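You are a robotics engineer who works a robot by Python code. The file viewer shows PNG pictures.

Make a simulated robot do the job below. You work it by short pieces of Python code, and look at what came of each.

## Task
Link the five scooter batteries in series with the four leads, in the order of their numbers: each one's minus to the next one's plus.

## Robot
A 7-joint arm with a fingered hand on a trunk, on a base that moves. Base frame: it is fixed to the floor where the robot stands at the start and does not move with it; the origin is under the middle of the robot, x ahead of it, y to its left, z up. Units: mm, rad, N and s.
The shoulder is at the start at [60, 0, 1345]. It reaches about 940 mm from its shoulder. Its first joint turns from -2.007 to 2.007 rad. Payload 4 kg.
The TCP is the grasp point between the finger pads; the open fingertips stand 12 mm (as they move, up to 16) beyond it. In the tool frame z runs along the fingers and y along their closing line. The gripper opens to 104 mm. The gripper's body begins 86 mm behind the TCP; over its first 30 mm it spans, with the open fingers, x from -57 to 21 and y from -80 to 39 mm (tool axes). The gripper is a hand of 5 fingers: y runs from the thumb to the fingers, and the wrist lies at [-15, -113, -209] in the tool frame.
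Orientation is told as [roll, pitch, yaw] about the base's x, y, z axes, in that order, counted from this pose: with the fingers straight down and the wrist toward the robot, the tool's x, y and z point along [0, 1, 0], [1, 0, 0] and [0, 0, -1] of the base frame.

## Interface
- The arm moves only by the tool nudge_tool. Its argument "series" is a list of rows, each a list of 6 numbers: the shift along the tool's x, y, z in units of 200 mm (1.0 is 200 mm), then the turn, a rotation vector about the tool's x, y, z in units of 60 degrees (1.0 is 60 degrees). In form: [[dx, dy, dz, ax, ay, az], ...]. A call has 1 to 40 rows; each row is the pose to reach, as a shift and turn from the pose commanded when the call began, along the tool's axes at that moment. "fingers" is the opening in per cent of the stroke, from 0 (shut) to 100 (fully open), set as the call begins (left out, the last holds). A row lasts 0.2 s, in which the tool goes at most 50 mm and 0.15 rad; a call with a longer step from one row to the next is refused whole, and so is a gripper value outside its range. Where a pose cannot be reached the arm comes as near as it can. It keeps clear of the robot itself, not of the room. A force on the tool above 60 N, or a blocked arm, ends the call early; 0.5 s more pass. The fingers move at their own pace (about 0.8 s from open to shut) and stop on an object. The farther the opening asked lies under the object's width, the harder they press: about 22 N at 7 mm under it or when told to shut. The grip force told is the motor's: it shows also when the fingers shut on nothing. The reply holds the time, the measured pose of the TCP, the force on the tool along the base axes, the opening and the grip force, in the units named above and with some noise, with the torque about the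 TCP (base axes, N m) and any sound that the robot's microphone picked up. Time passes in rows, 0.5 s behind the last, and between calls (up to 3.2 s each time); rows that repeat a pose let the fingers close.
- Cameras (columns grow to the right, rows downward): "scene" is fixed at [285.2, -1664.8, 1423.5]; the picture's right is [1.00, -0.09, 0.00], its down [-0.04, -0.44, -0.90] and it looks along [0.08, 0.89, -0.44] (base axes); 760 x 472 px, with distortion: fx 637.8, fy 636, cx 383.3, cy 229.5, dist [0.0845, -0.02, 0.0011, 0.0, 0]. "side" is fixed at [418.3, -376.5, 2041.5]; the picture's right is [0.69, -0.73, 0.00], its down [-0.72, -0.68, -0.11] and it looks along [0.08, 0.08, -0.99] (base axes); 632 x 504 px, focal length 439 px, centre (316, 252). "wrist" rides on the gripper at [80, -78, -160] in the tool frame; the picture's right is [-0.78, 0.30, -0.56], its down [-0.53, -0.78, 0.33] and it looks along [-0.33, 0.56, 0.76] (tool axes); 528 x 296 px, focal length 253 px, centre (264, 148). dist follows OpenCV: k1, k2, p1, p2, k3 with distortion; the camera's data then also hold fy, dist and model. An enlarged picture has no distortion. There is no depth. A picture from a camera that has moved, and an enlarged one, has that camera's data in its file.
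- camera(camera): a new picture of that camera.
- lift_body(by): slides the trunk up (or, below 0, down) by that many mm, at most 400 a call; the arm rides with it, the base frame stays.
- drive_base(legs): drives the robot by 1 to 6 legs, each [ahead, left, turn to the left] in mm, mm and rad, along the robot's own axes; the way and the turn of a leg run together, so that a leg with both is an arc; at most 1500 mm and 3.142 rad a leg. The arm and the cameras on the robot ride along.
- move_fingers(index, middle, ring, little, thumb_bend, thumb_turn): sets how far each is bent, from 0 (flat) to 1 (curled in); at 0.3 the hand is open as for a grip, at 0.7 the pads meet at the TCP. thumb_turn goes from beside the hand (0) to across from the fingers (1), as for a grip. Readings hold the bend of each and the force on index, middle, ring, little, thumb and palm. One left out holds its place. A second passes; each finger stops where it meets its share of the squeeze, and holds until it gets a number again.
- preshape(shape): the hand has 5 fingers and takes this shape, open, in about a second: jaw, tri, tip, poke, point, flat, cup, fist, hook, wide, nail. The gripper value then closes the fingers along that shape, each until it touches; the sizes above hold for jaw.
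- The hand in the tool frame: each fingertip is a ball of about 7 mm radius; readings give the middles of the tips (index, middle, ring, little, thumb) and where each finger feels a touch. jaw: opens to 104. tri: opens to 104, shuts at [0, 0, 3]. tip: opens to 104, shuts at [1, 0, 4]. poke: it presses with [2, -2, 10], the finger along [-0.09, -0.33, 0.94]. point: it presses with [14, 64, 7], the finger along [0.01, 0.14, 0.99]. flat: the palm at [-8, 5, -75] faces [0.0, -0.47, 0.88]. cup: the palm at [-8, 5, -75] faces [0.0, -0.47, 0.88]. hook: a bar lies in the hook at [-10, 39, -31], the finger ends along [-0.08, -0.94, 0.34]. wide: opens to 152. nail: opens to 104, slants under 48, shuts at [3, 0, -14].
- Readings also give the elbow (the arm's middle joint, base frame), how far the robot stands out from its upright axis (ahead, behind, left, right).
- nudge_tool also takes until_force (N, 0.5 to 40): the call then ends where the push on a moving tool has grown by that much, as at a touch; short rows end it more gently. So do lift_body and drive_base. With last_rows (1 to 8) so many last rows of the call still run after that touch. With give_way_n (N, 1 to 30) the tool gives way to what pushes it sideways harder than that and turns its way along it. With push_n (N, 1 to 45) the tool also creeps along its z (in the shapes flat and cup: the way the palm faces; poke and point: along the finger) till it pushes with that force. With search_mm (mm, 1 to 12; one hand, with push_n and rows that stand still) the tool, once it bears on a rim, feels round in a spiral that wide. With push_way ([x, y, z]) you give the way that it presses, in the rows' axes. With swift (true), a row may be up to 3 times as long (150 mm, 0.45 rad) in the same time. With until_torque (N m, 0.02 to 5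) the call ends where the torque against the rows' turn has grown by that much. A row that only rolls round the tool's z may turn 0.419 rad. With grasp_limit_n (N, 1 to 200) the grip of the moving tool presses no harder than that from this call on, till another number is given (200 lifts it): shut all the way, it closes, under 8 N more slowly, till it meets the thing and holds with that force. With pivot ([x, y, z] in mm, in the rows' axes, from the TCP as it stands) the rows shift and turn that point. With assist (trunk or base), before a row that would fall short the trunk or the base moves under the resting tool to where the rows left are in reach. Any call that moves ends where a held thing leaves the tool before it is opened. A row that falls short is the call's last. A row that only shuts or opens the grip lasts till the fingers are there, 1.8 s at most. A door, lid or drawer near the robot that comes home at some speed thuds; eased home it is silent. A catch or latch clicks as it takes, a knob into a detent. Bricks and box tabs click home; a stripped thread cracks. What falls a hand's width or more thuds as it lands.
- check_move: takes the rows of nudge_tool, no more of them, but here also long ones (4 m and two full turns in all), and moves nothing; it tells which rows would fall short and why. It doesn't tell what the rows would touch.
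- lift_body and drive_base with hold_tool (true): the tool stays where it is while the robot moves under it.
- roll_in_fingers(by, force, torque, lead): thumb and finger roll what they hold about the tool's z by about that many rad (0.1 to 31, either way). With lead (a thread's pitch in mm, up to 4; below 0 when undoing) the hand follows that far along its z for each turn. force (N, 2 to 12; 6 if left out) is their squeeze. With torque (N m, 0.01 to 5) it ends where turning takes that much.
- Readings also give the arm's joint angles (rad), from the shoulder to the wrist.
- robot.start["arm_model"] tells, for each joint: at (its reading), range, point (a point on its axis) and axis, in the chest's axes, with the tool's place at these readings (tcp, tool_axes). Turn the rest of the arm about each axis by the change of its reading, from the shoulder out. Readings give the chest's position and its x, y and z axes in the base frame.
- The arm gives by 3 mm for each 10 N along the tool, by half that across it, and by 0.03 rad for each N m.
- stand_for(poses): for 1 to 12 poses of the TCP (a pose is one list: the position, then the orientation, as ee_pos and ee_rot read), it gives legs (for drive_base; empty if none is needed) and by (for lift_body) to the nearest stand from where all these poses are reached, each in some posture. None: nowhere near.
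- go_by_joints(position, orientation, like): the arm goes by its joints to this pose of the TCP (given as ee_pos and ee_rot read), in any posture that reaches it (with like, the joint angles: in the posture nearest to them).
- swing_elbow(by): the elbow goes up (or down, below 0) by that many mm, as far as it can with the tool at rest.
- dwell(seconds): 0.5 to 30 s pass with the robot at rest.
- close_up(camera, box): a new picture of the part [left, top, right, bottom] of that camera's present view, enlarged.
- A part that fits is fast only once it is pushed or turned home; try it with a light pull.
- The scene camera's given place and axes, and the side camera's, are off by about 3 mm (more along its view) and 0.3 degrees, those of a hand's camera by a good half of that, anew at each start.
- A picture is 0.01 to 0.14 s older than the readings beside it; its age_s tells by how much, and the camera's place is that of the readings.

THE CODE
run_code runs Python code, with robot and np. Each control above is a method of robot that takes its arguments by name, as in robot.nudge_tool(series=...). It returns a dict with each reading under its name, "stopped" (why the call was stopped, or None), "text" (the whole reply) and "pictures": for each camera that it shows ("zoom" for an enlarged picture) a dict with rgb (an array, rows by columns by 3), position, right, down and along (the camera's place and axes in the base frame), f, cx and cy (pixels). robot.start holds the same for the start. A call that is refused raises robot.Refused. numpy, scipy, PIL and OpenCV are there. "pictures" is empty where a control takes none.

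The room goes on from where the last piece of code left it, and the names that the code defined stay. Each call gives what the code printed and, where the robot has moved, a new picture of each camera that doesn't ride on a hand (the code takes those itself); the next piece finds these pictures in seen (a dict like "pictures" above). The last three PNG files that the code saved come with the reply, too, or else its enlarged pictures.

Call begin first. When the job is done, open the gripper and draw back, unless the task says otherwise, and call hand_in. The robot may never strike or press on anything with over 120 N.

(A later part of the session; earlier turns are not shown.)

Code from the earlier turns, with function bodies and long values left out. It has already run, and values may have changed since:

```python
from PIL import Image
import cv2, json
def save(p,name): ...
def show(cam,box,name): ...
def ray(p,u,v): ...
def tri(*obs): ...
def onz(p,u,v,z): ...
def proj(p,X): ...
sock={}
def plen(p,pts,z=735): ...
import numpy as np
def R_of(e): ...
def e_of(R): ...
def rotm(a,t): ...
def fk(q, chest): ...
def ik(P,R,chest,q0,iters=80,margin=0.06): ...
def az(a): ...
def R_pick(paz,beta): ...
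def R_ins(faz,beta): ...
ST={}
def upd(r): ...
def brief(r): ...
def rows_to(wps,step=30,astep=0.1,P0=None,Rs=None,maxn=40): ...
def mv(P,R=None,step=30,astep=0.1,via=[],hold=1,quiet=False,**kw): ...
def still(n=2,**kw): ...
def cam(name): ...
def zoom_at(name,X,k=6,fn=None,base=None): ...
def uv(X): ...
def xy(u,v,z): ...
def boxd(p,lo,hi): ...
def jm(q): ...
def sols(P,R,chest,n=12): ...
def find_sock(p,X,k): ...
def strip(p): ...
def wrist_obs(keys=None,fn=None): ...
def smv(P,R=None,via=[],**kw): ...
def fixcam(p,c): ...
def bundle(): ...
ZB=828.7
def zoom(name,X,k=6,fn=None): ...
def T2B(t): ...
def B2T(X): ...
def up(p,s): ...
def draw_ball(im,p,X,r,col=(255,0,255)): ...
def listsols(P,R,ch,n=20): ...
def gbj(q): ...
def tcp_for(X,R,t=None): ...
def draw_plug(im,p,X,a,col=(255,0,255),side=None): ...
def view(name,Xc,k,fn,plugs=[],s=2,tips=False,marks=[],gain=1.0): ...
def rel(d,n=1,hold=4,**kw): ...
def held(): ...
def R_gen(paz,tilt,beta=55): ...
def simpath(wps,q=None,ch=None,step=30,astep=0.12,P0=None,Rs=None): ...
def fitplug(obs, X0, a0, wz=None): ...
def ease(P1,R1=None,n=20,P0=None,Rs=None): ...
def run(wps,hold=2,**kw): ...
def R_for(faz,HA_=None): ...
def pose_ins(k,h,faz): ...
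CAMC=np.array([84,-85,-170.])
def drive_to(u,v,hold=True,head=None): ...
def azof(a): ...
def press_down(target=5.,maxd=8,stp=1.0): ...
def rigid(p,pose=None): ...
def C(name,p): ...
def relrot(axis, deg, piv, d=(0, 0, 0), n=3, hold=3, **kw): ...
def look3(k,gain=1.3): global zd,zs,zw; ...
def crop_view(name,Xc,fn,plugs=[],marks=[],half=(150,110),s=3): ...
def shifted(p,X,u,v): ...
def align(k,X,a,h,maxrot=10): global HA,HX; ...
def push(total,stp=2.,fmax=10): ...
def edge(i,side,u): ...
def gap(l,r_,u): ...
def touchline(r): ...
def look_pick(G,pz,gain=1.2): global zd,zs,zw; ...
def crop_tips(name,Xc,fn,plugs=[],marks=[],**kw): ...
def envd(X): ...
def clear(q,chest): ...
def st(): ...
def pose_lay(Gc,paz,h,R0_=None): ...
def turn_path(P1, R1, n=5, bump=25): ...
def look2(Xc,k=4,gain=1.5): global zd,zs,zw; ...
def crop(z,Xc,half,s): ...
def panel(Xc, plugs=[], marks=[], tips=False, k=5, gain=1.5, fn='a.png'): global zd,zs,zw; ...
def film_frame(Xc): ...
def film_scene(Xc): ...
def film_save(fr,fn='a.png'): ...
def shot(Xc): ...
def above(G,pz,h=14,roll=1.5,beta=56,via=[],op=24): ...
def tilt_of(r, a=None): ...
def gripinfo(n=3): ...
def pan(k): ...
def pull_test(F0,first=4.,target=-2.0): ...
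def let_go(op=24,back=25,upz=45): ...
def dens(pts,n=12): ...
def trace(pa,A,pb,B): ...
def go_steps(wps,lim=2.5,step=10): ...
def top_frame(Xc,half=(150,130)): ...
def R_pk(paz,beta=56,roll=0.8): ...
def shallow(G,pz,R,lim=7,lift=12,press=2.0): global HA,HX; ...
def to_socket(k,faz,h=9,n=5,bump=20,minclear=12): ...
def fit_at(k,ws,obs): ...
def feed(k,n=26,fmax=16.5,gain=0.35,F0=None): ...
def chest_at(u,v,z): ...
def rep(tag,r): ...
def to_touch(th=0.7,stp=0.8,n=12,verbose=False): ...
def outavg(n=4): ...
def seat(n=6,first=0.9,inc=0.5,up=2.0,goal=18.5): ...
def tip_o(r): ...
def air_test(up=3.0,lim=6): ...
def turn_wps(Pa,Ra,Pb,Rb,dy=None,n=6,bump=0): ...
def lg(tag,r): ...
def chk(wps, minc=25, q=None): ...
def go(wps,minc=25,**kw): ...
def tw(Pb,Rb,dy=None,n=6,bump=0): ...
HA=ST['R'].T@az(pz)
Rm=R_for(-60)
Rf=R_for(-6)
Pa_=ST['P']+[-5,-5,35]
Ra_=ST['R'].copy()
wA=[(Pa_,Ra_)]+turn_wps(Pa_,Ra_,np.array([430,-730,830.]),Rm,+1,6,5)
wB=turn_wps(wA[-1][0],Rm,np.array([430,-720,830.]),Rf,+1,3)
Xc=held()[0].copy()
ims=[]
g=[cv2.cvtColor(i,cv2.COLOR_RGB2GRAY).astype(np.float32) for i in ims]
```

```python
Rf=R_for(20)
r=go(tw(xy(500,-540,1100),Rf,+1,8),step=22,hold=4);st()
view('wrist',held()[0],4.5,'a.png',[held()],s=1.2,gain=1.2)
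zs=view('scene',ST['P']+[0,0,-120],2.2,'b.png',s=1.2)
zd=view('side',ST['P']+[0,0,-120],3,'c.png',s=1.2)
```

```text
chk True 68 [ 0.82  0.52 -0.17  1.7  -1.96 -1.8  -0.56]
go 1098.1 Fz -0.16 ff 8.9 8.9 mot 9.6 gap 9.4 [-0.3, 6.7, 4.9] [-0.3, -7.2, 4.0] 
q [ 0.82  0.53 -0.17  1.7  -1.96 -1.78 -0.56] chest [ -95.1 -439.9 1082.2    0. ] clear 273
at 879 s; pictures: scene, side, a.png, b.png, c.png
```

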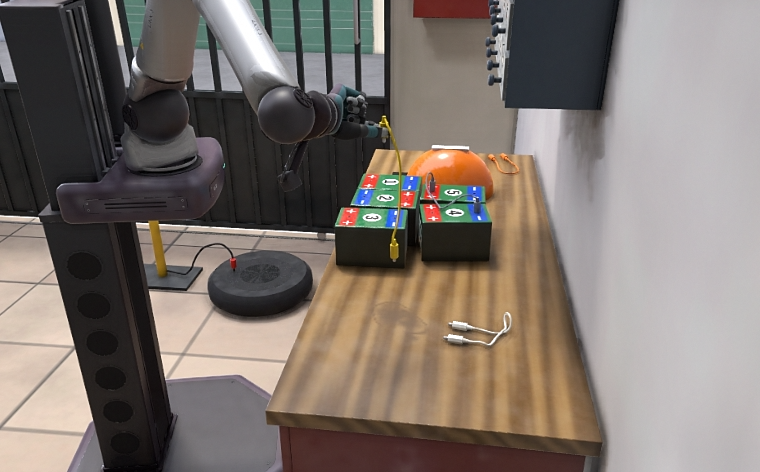

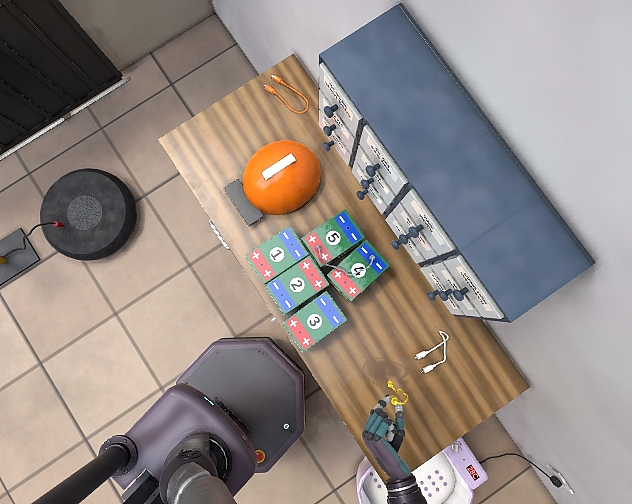

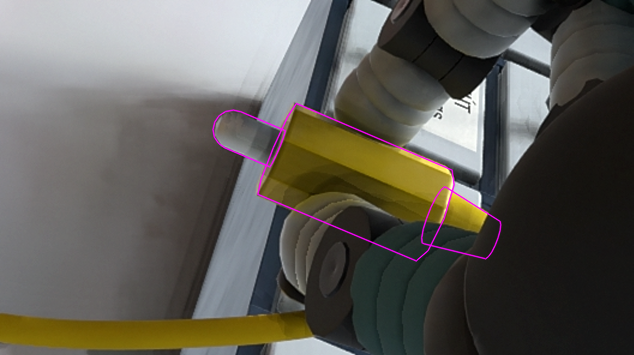

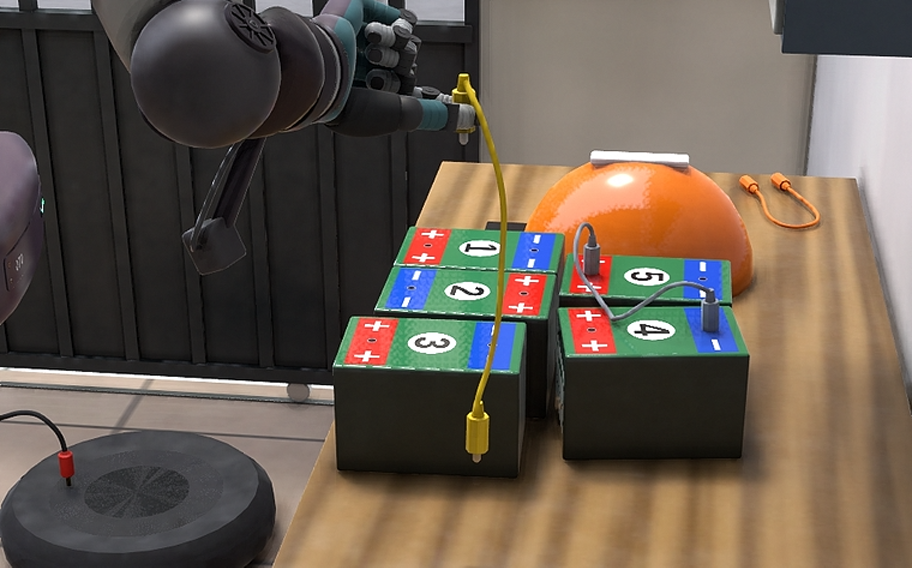

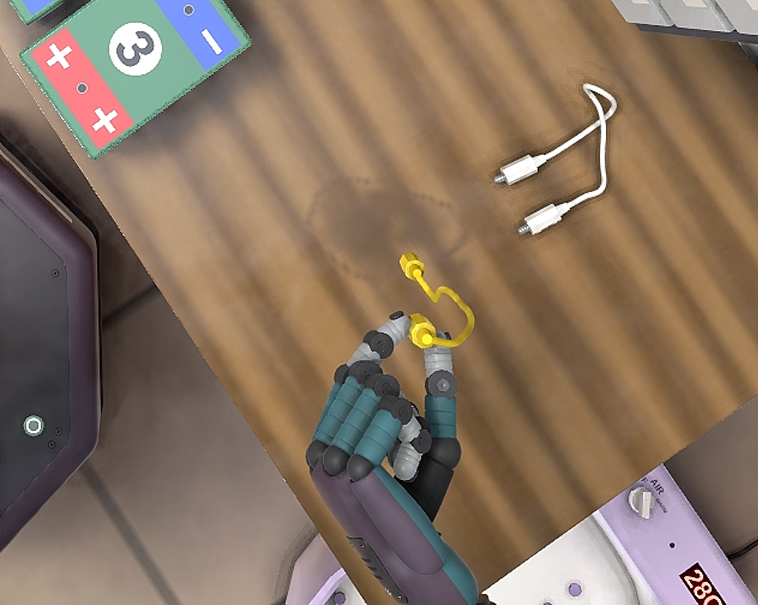

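```python
Bc,_=(lambda o:(o[0],0) if isinstance(o,tuple) else (o,0))(tri(((zs,478,402),(zd,418,274)) ) if False else (np.zeros(3),0))
def tri2(obs):
    A=np.zeros((3,3));b=np.zeros(3)
    for p,u,v in obs:
        d=p['along']+p['right']*(u-p['cx'])/p['f']+p['down']*(v-p['cy'])/p['f'];d/=np.linalg.norm(d);M=np.eye(3)-np.outer(d,d);A+=M;b+=M@p['position']
    return np.linalg.solve(A,b)
Bc=tri2([(zs,478,402),(zd,418,274)]);dB=Bc-[0,0,44.5]-ST['P'];print(Bc,'tip from TCP',dB)
assert -290<dB[2]<-215 and np.hypot(dB[0],dB[1])<50
Pn=xy(468,-160,ZB+18)-dB*[0.7,0.7,1];print(uv(Pn))
P_=ST['P'].copy();Rn=ST['R'].copy();P1=P_.copy();P1[2]=Pn[2]+12
s_=0.5-0.5*np.cos(np.linspace(0,np.pi,25))[1:]
wps=[(P1,Rn)]+[(P1+(Pn+[0,0,12]-P1)*s,Rn) for s in s_]+[(Pn,Rn)]
r=go(wps,step=35,hold=8);st()
zs=view('scene',xy(468,-200,880),3.5,'b.png',s=1.2)
zd=view('side',xy(468,-200,ZB),4,'c.png',s=1.2)
```

```text
[ 392.78 -658.14  900.32] tip from TCP [  19.78  -23.64 -242.28]
[ 450.74 -146.8  1088.98]
chk True 215 [ 0.18  0.19  0.28  2.22 -1.26 -0.93 -0.68]
go 1088.1 Fz -0.36 ff 8.3 8.5 mot 9.9 gap 9.3 [-0.4, 6.5, 4.7] [0.3, -7.5, 3.5] 
q [ 0.16  0.19  0.25  2.22 -1.26 -0.93 -0.68] chest [ -95.5 -438.8 1083.2    0. ] clear 216
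at 890 s; pictures: scene, side, b.png, c.png
```

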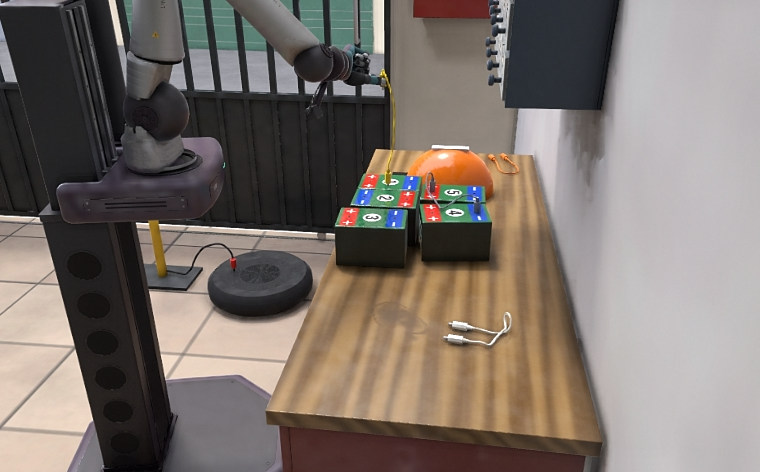

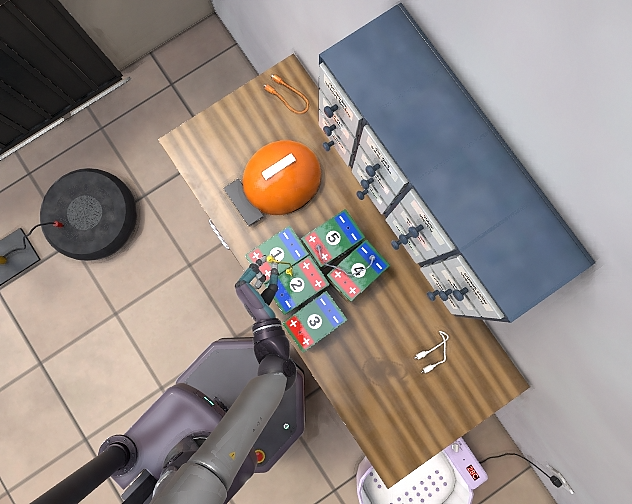

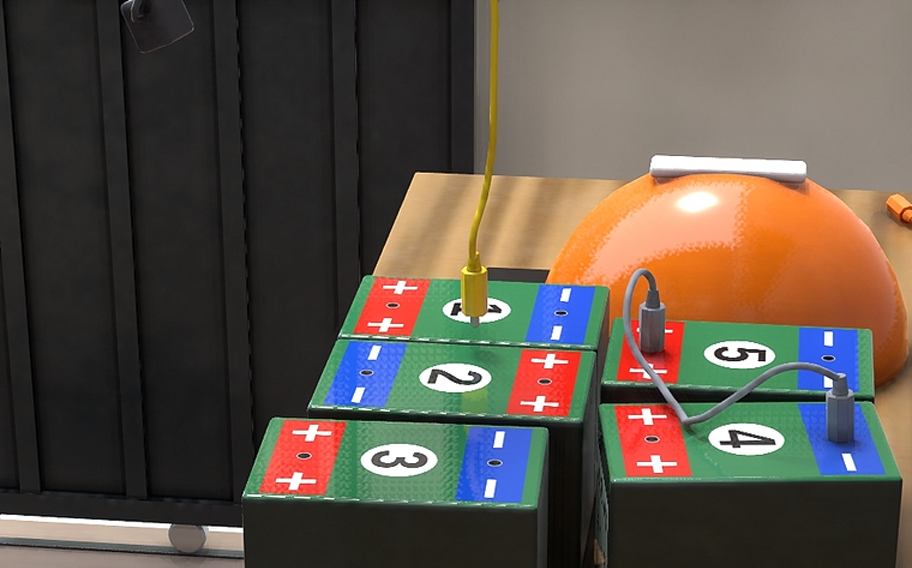

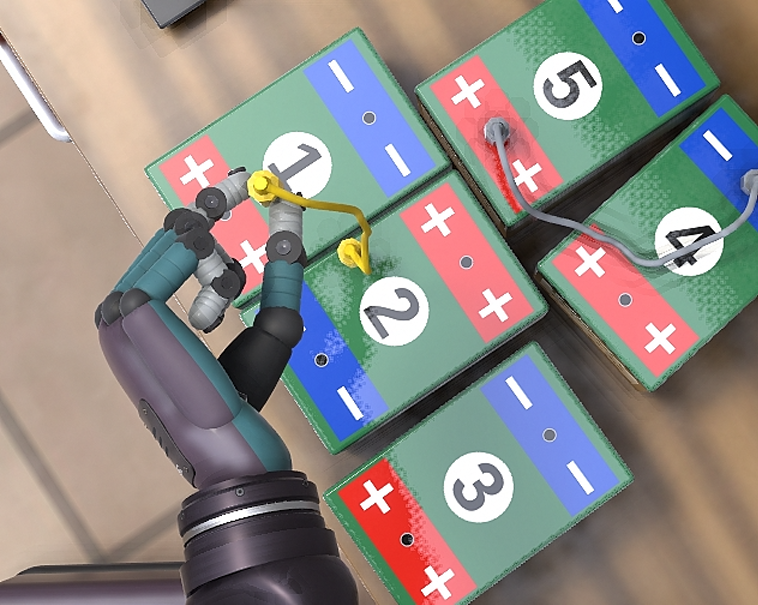

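```python
Bc=tri2([(zs,474,254),(zd,351,253)]);print(uv(Bc))
Rn=ST['R'].copy();u0,v0,z0=uv(ST['P'])
wps=[(xy(u0-3,v0+35,z0-8),Rn),(xy(u0-3,v0+35,z0-10),Rn),(xy(u0-3,v0+30,z0-20),Rn),(xy(u0-3,v0-15,z0-34),Rn),(xy(u0,v0-55,z0-62),Rn),(xy(u0+10,v0-95,z0-92),Rn)]
r=go(wps,step=12,hold=3);print(uv(ST['P']))
view('wrist',held()[0],4.5,'a.png',[held()],s=1.2,gain=1.2)
zs=view('scene',xy(468,-200,880),3.5,'b.png',s=1.2)
zd=view('side',xy(468,-200,ZB),4,'c.png',s=1.2)
```

```text
[ 471.04 -172.49  887.67]
chk True 130 [ 0.34  0.47  0.1   2.27 -1.41 -1.19 -0.97]
go 995.6 Fz -0.27 ff 8.3 8.4 mot 9.4 gap 9.3 [0.4, 6.7, 4.5] [0.1, -6.5, 4.5] 
[ 459.21 -244.81  995.6 ]
at 896 s; pictures: scene, side, a.png, b.png, c.png
```

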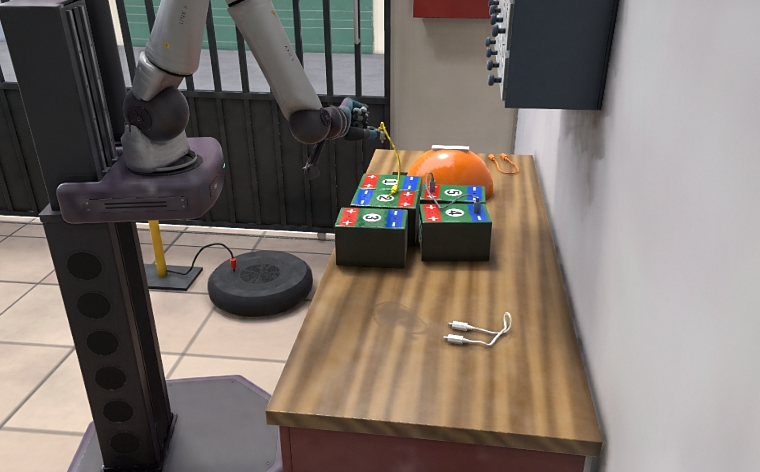

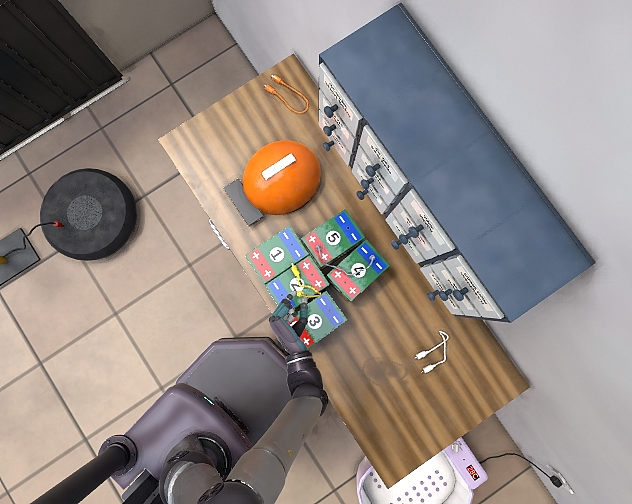

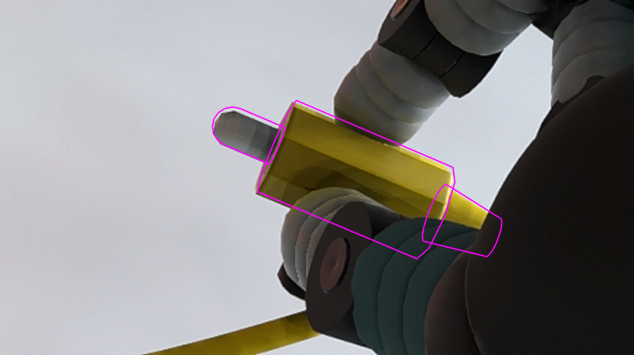

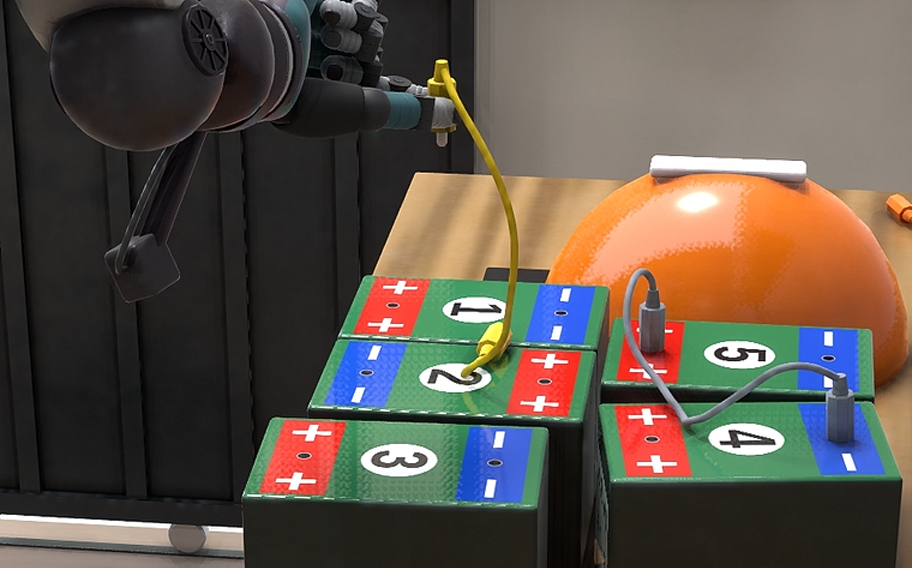

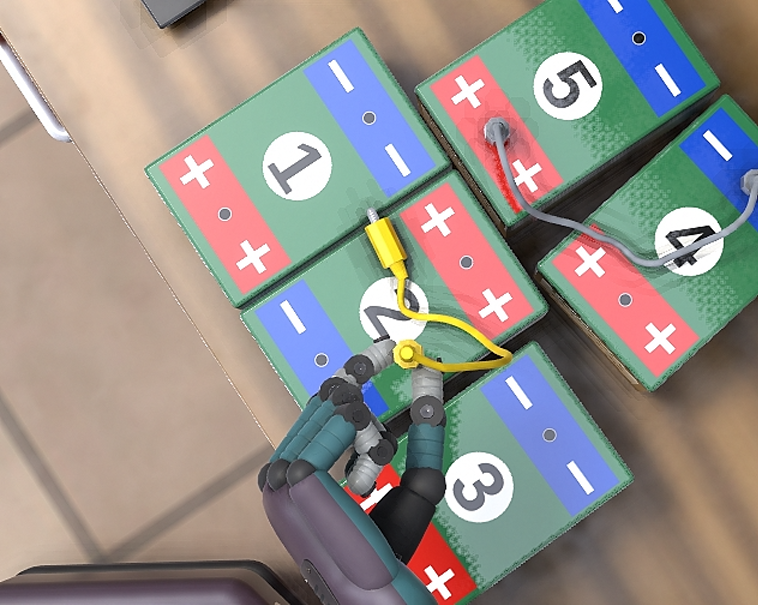

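```python
P1,R1=pose_ins('4+',45,20);print(uv(P1))
wps=[(xy(490,-280,965),R1),(xy(540,-295,930),R1),(P1,R1)]
r=go(wps,minc=20,step=12,hold=3);print(uv(ST['P']))
pan('4+')
zs=view('scene',xy(520,-240,850),4,'b.png',s=1.2)
zd=view('side',xy(520,-240,ZB),4.5,'c.png',s=1.2)
```

```text
[ 576.68 -279.49  898.85]
chk True 72 [ 0.4   0.91  0.09  1.82 -1.51 -1.2  -0.96]
go 899.7 Fz -0.58 ff 8.2 8.2 mot 10.2 gap 9.3 [-0.4, 7.2, 4.5] [0.1, -6.7, 4.1] 
[ 576.44 -278.67  899.7 ]
at 900 s; pictures: scene, side, a.png, b.png, c.png
```

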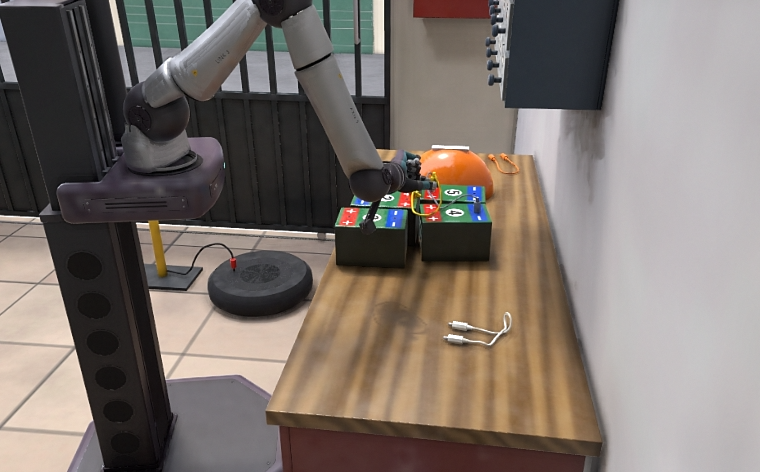

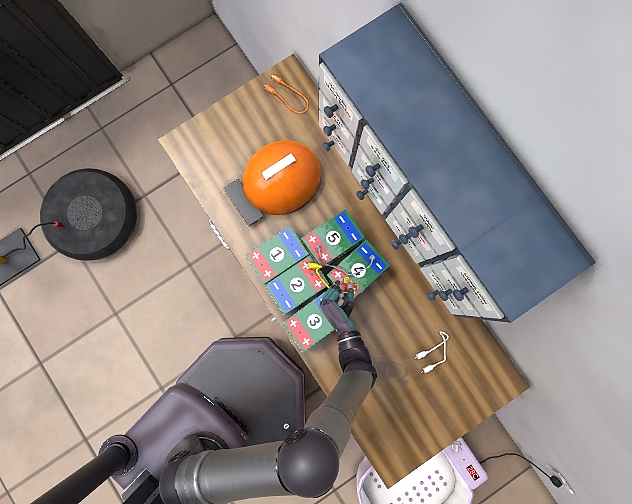

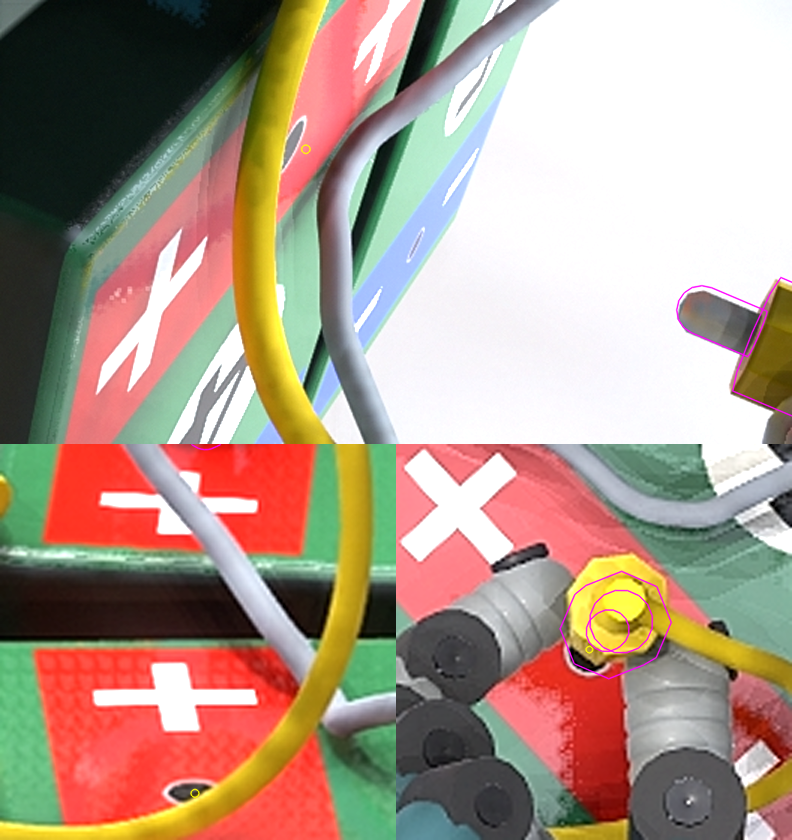

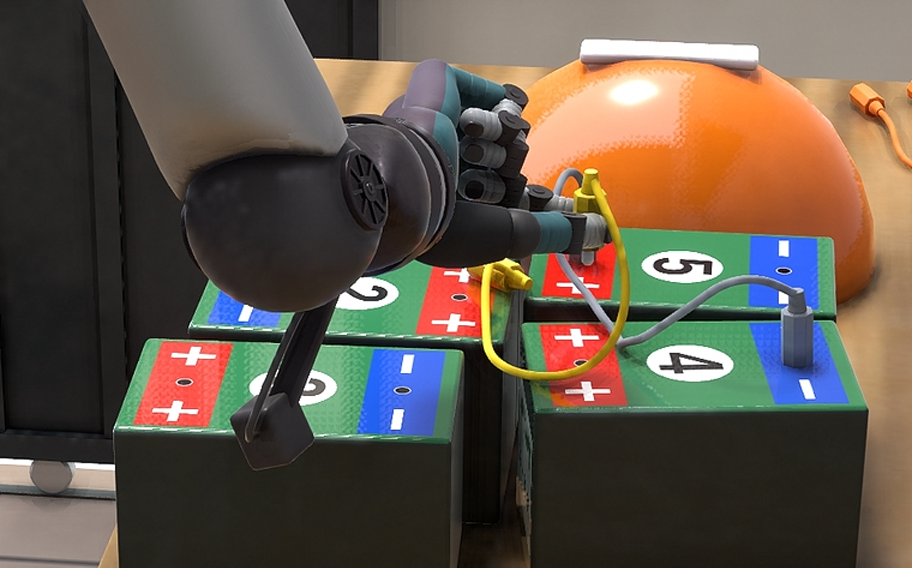

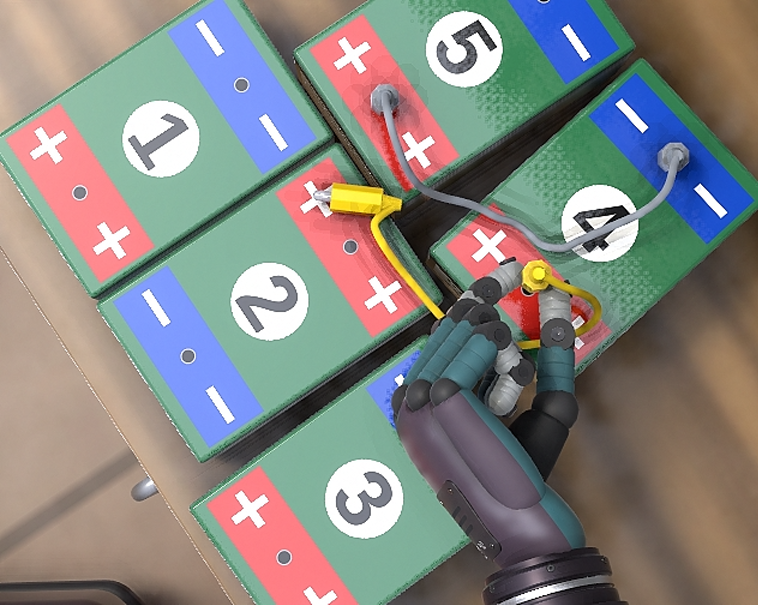

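```python
P1,R1=pose_ins('4+',9,20)
r=go([(P1,R1)],minc=20,step=8,hold=3);print(uv(ST['P']))
pan('4+')
zd_=view('side',xy(520,-240,ZB),4.5,'c.png',s=1.2)
```

```text
chk True 43 [ 0.4   1.01  0.08  1.79 -1.49 -1.21 -1.03]
go 862.9 Fz -0.07 ff 8.2 8.4 mot 9.3 gap 9.3 [0.0, 6.6, 5.6] [0.4, -6.4, 3.9] 
[ 577.15 -280.05  862.9 ]
at 902 s; pictures: scene, side, a.png, c.png
```

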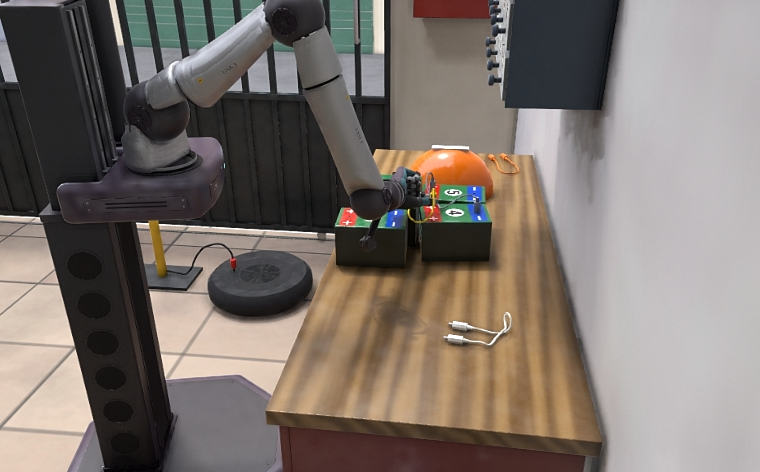

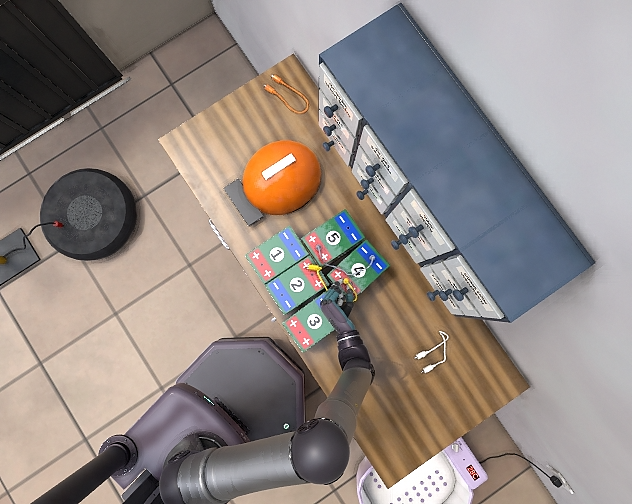

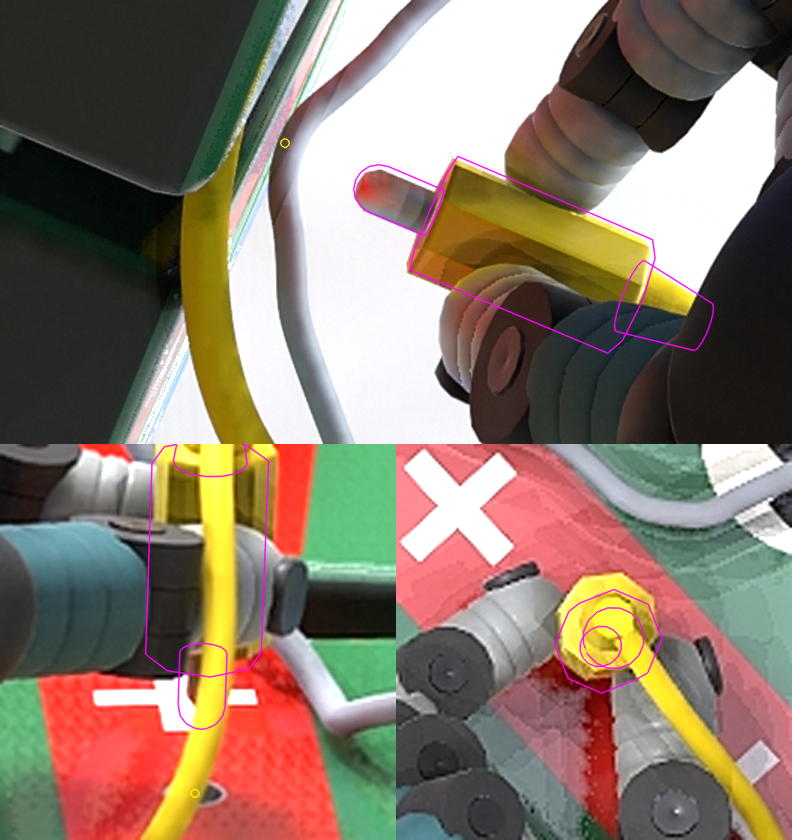

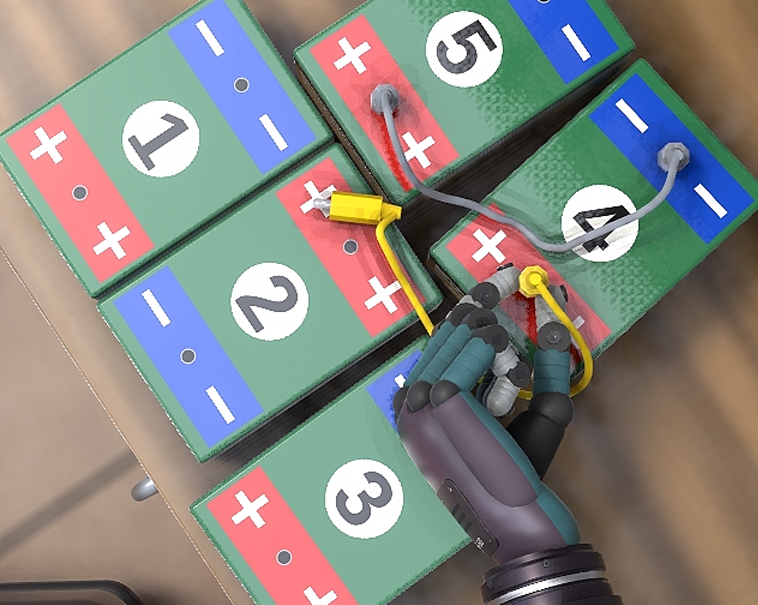

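```python
X,a=held();print(X+a*23-sock['4+'],a)
X2,a2=fitplug([(zd,607,622,-12.7),(zs,207,692,20),(zs,216,449,-12.7)],X,a);print(X2+a2*23-sock['4+'],a2)
d=sock['4+']+[0,0,2.5]-(X+a*23+[1.0,2.1,0.8]);print(d)
r=rel(d,n=2,hold=3);lg('al',r)
X,a=held()
panel(sock['4+']+[0,0,18],[(X+[1.0,2.1,0.8],a)],[sock['4+']],k=4.5)
```

```text
[ 0.32 -0.64  9.05] [-0.  0. -1.]
res [ 0. -0. -0.  0. -0.  0.]
[1.44 1.91 9.81] [ 0.    0.01 -1.  ]
[-1.32 -1.46 -7.35]
al 855.7 Fz -0.58 ff 8.2 8.5 mot 9.3 gap 9.3 [-0.1, 6.2, 5.1] [-0.5, -7.0, 4.9]
at 903 s; pictures: scene, side, a.png
```

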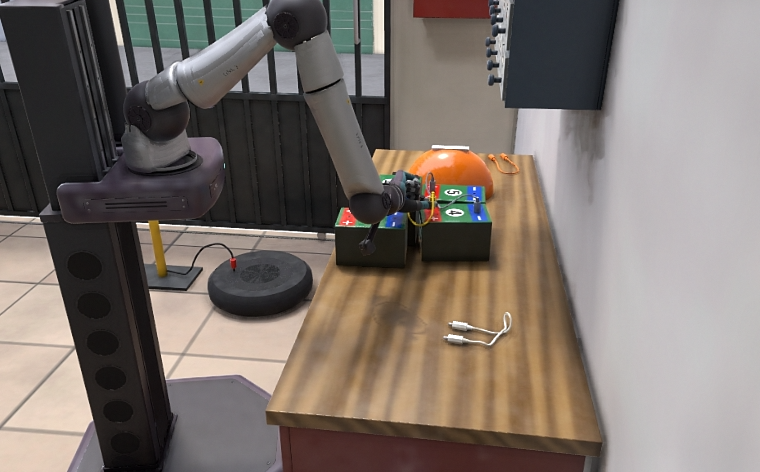

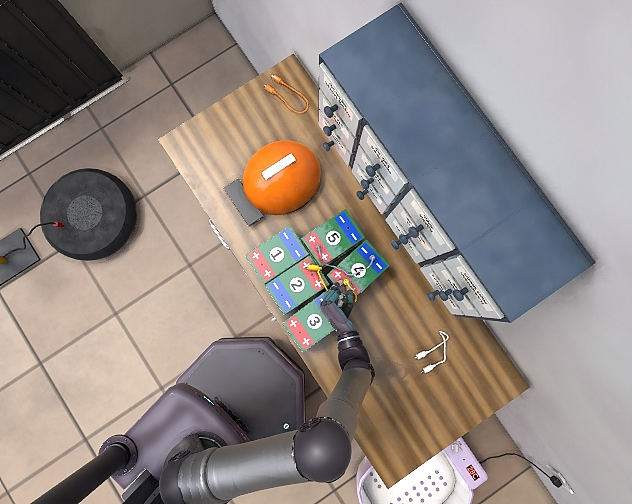

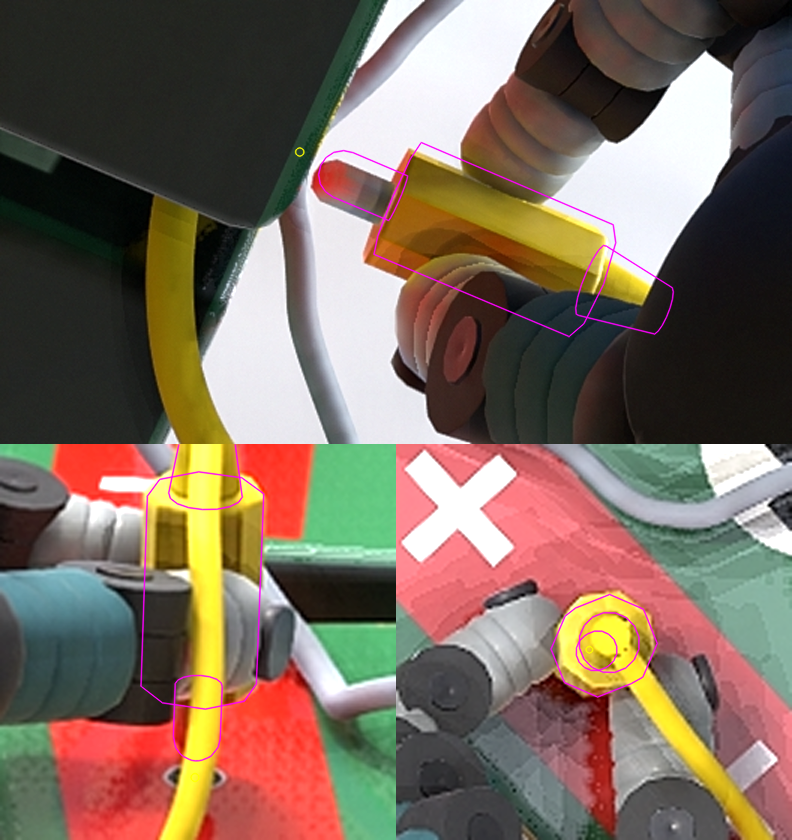

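```python
def feed(k,n=28,fmax=17.5,gain=0.35,F0=None,latmax=4.0):
    if F0 is None: F0=np.array(still(4,fingers=0,grasp_limit_n=200)['mean force'])
    lat=np.zeros(3);tot=np.zeros(3);snap=None;F=np.zeros(3)
    for i in range(n):
        stp=0.8 if F[2]<3 else 1.2
        d=lat+[0,0,-stp];tot+=d
        r=rel(d,n=1,hold=3)
        if r['stopped'] or 'mean force' not in r: print(r['stopped']);return F0,False
        F=np.array(r['mean force'])-F0;h=[l for l in r['text'].split('\n') if 'heard' in l];ff=r['finger forces']
        print(np.round(tot,1),r['ee_pos'][2],'F',np.round(F,1),ff[0],ff[4],(r.get('touch') or [0]*5)[0::4],*h)
        if h and 'snap' in h[0]: snap=i
        if snap is not None and i>=snap+2: return F0,True
        lat=np.array([F[0],F[1],0])*gain if np.hypot(F[0],F[1])>0.5 else np.zeros(3)
        if np.linalg.norm(lat)>0.6: lat*=0.6/np.linalg.norm(lat)
        if F[2]>fmax or min(ff[0],ff[4])<(12 if F[2]>5 else 5) or np.hypot(F[0],F[1])>latmax:break
    return F0,snap is not None
r=rel([-0.6,0.4,-1.2],hold=1)
F0,ok=feed('4+');print(ok)
panel(sock['4+']+[0,0,15],[],[sock['4+']],k=4.5)
```

```text
[ 0.   0.  -0.8] 853.9 F [ 0.5 -0.3  0.2] 8.2 8.3 [[-0.3, 6.1, 5.2], [-0.1, -7.9, 3.8]]
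[ 0.2 -0.1 -1.6] 852.9 F [0.1 0.2 0.1] 8.3 8.2 [[-0.4, 7.7, 4.7], [0.3, -7.0, 3.4]]
[ 0.2 -0.1 -2.4] 852.5 F [0.2 0.1 0.1] 8.3 8.4 [[1.1, 6.3, 5.8], [0.3, -6.5, 3.7]]
[ 0.2 -0.1 -3.2] 852.6 F [ 0.2 -0.2 -0. ] 8.1 8.6 [[0.6, 7.2, 4.8], [-0.1, -7.0, 3.9]]
[ 0.2 -0.1 -4. ] 850.5 F [0.1 0.  1.5] 8.4 8.6 [[-0.6, 6.9, 4.9], [0.2, -7.4, 4.0]]
[ 0.2 -0.1 -4.8] 850.1 F [-0.2  0.   1.9] 8.4 8.6 [[0.0, 6.6, 5.4], [-0.1, -6.0, 4.7]]
[ 0.2 -0.1 -5.6] 848.8 F [-0.8  1.3  2. ] 17.4 15.3 [[0.4, 7.1, 4.8], [-1.0, -5.5, 4.7]]
stopped in row 1: the held thing left the tool; the commanded pose is now the measured one
False
at 913 s; pictures: scene, side, a.png
```

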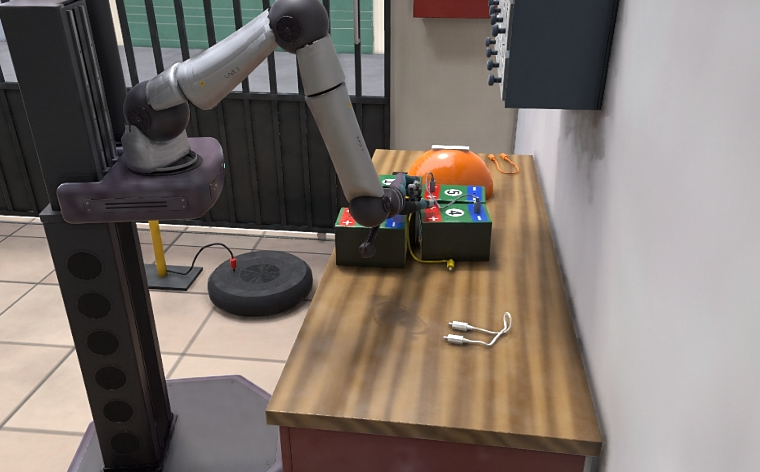

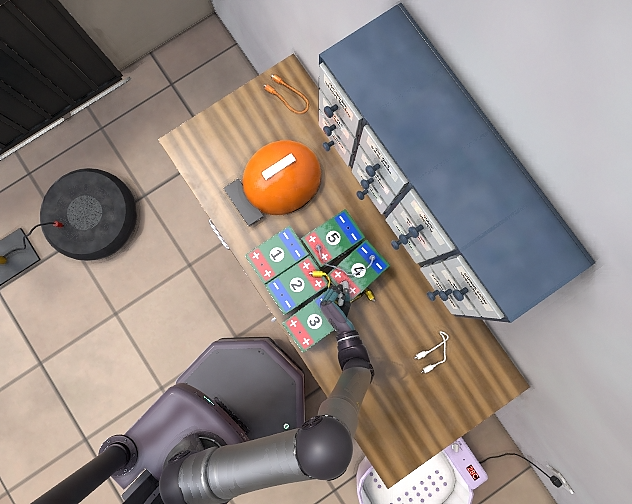

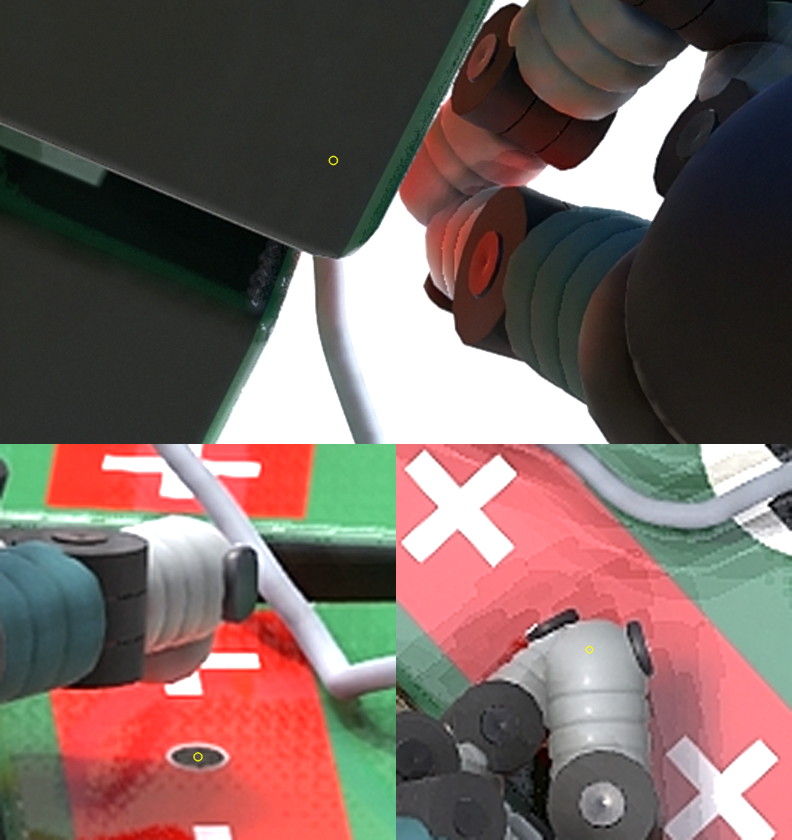

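```python
print([l for l in ST['r']['text'].split('\n') if 'heard' in l])
r=rel([-10,-5,90],n=5,hold=0,fingers=24)
r=go(tw(xy(400,-480,1020),R_for(-30),None,4))
zs=view('scene',xy(560,-300,800),3.6,'b.png',s=1.3,gain=1.5)
zd=view('side',xy(560,-280,ZB),4,'c.png',s=1.5)
```

```text
[]
chk False 112 [ 1.21  0.17  0.28  2.59 -1.27 -1.13 -0.99]
Traceback (most recent call last):
  File "code172", line 3, in <module>
    r=go(tw(xy(400,-480,1020),R_for(-30),None,4))
  File "code158", line 13, in go
    assert chk(wps,minc)
           ~~~^^^^^^^^^^
AssertionError
at 914 s; pictures: scene, side
```

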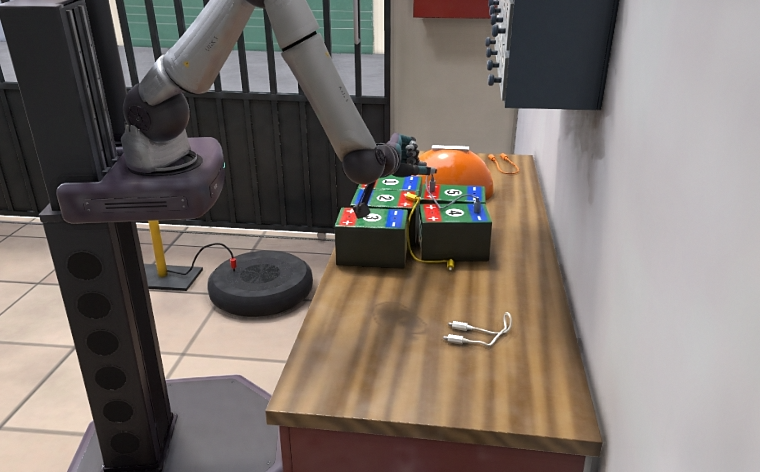

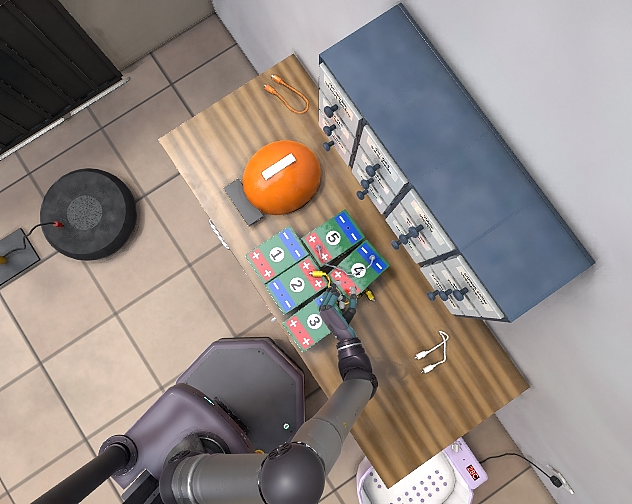

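```python
r=go(tw(xy(520,-520,980),R_for(-20),None,4))
zs=view('scene',xy(560,-300,800),3.6,'b.png',s=1.3,gain=1.5)
zd=view('side',xy(560,-280,ZB),4,'c.png',s=1.5)
```

```text
chk True 113 [ 0.72  0.54 -0.12  2.24 -1.23 -1.24 -1.  ]
go 980.6 Fz -0.17 ff 0.1 0.0 mot 0.1 gap 25.2 None None
at 917 s; pictures: scene, side, b.png, c.png
```

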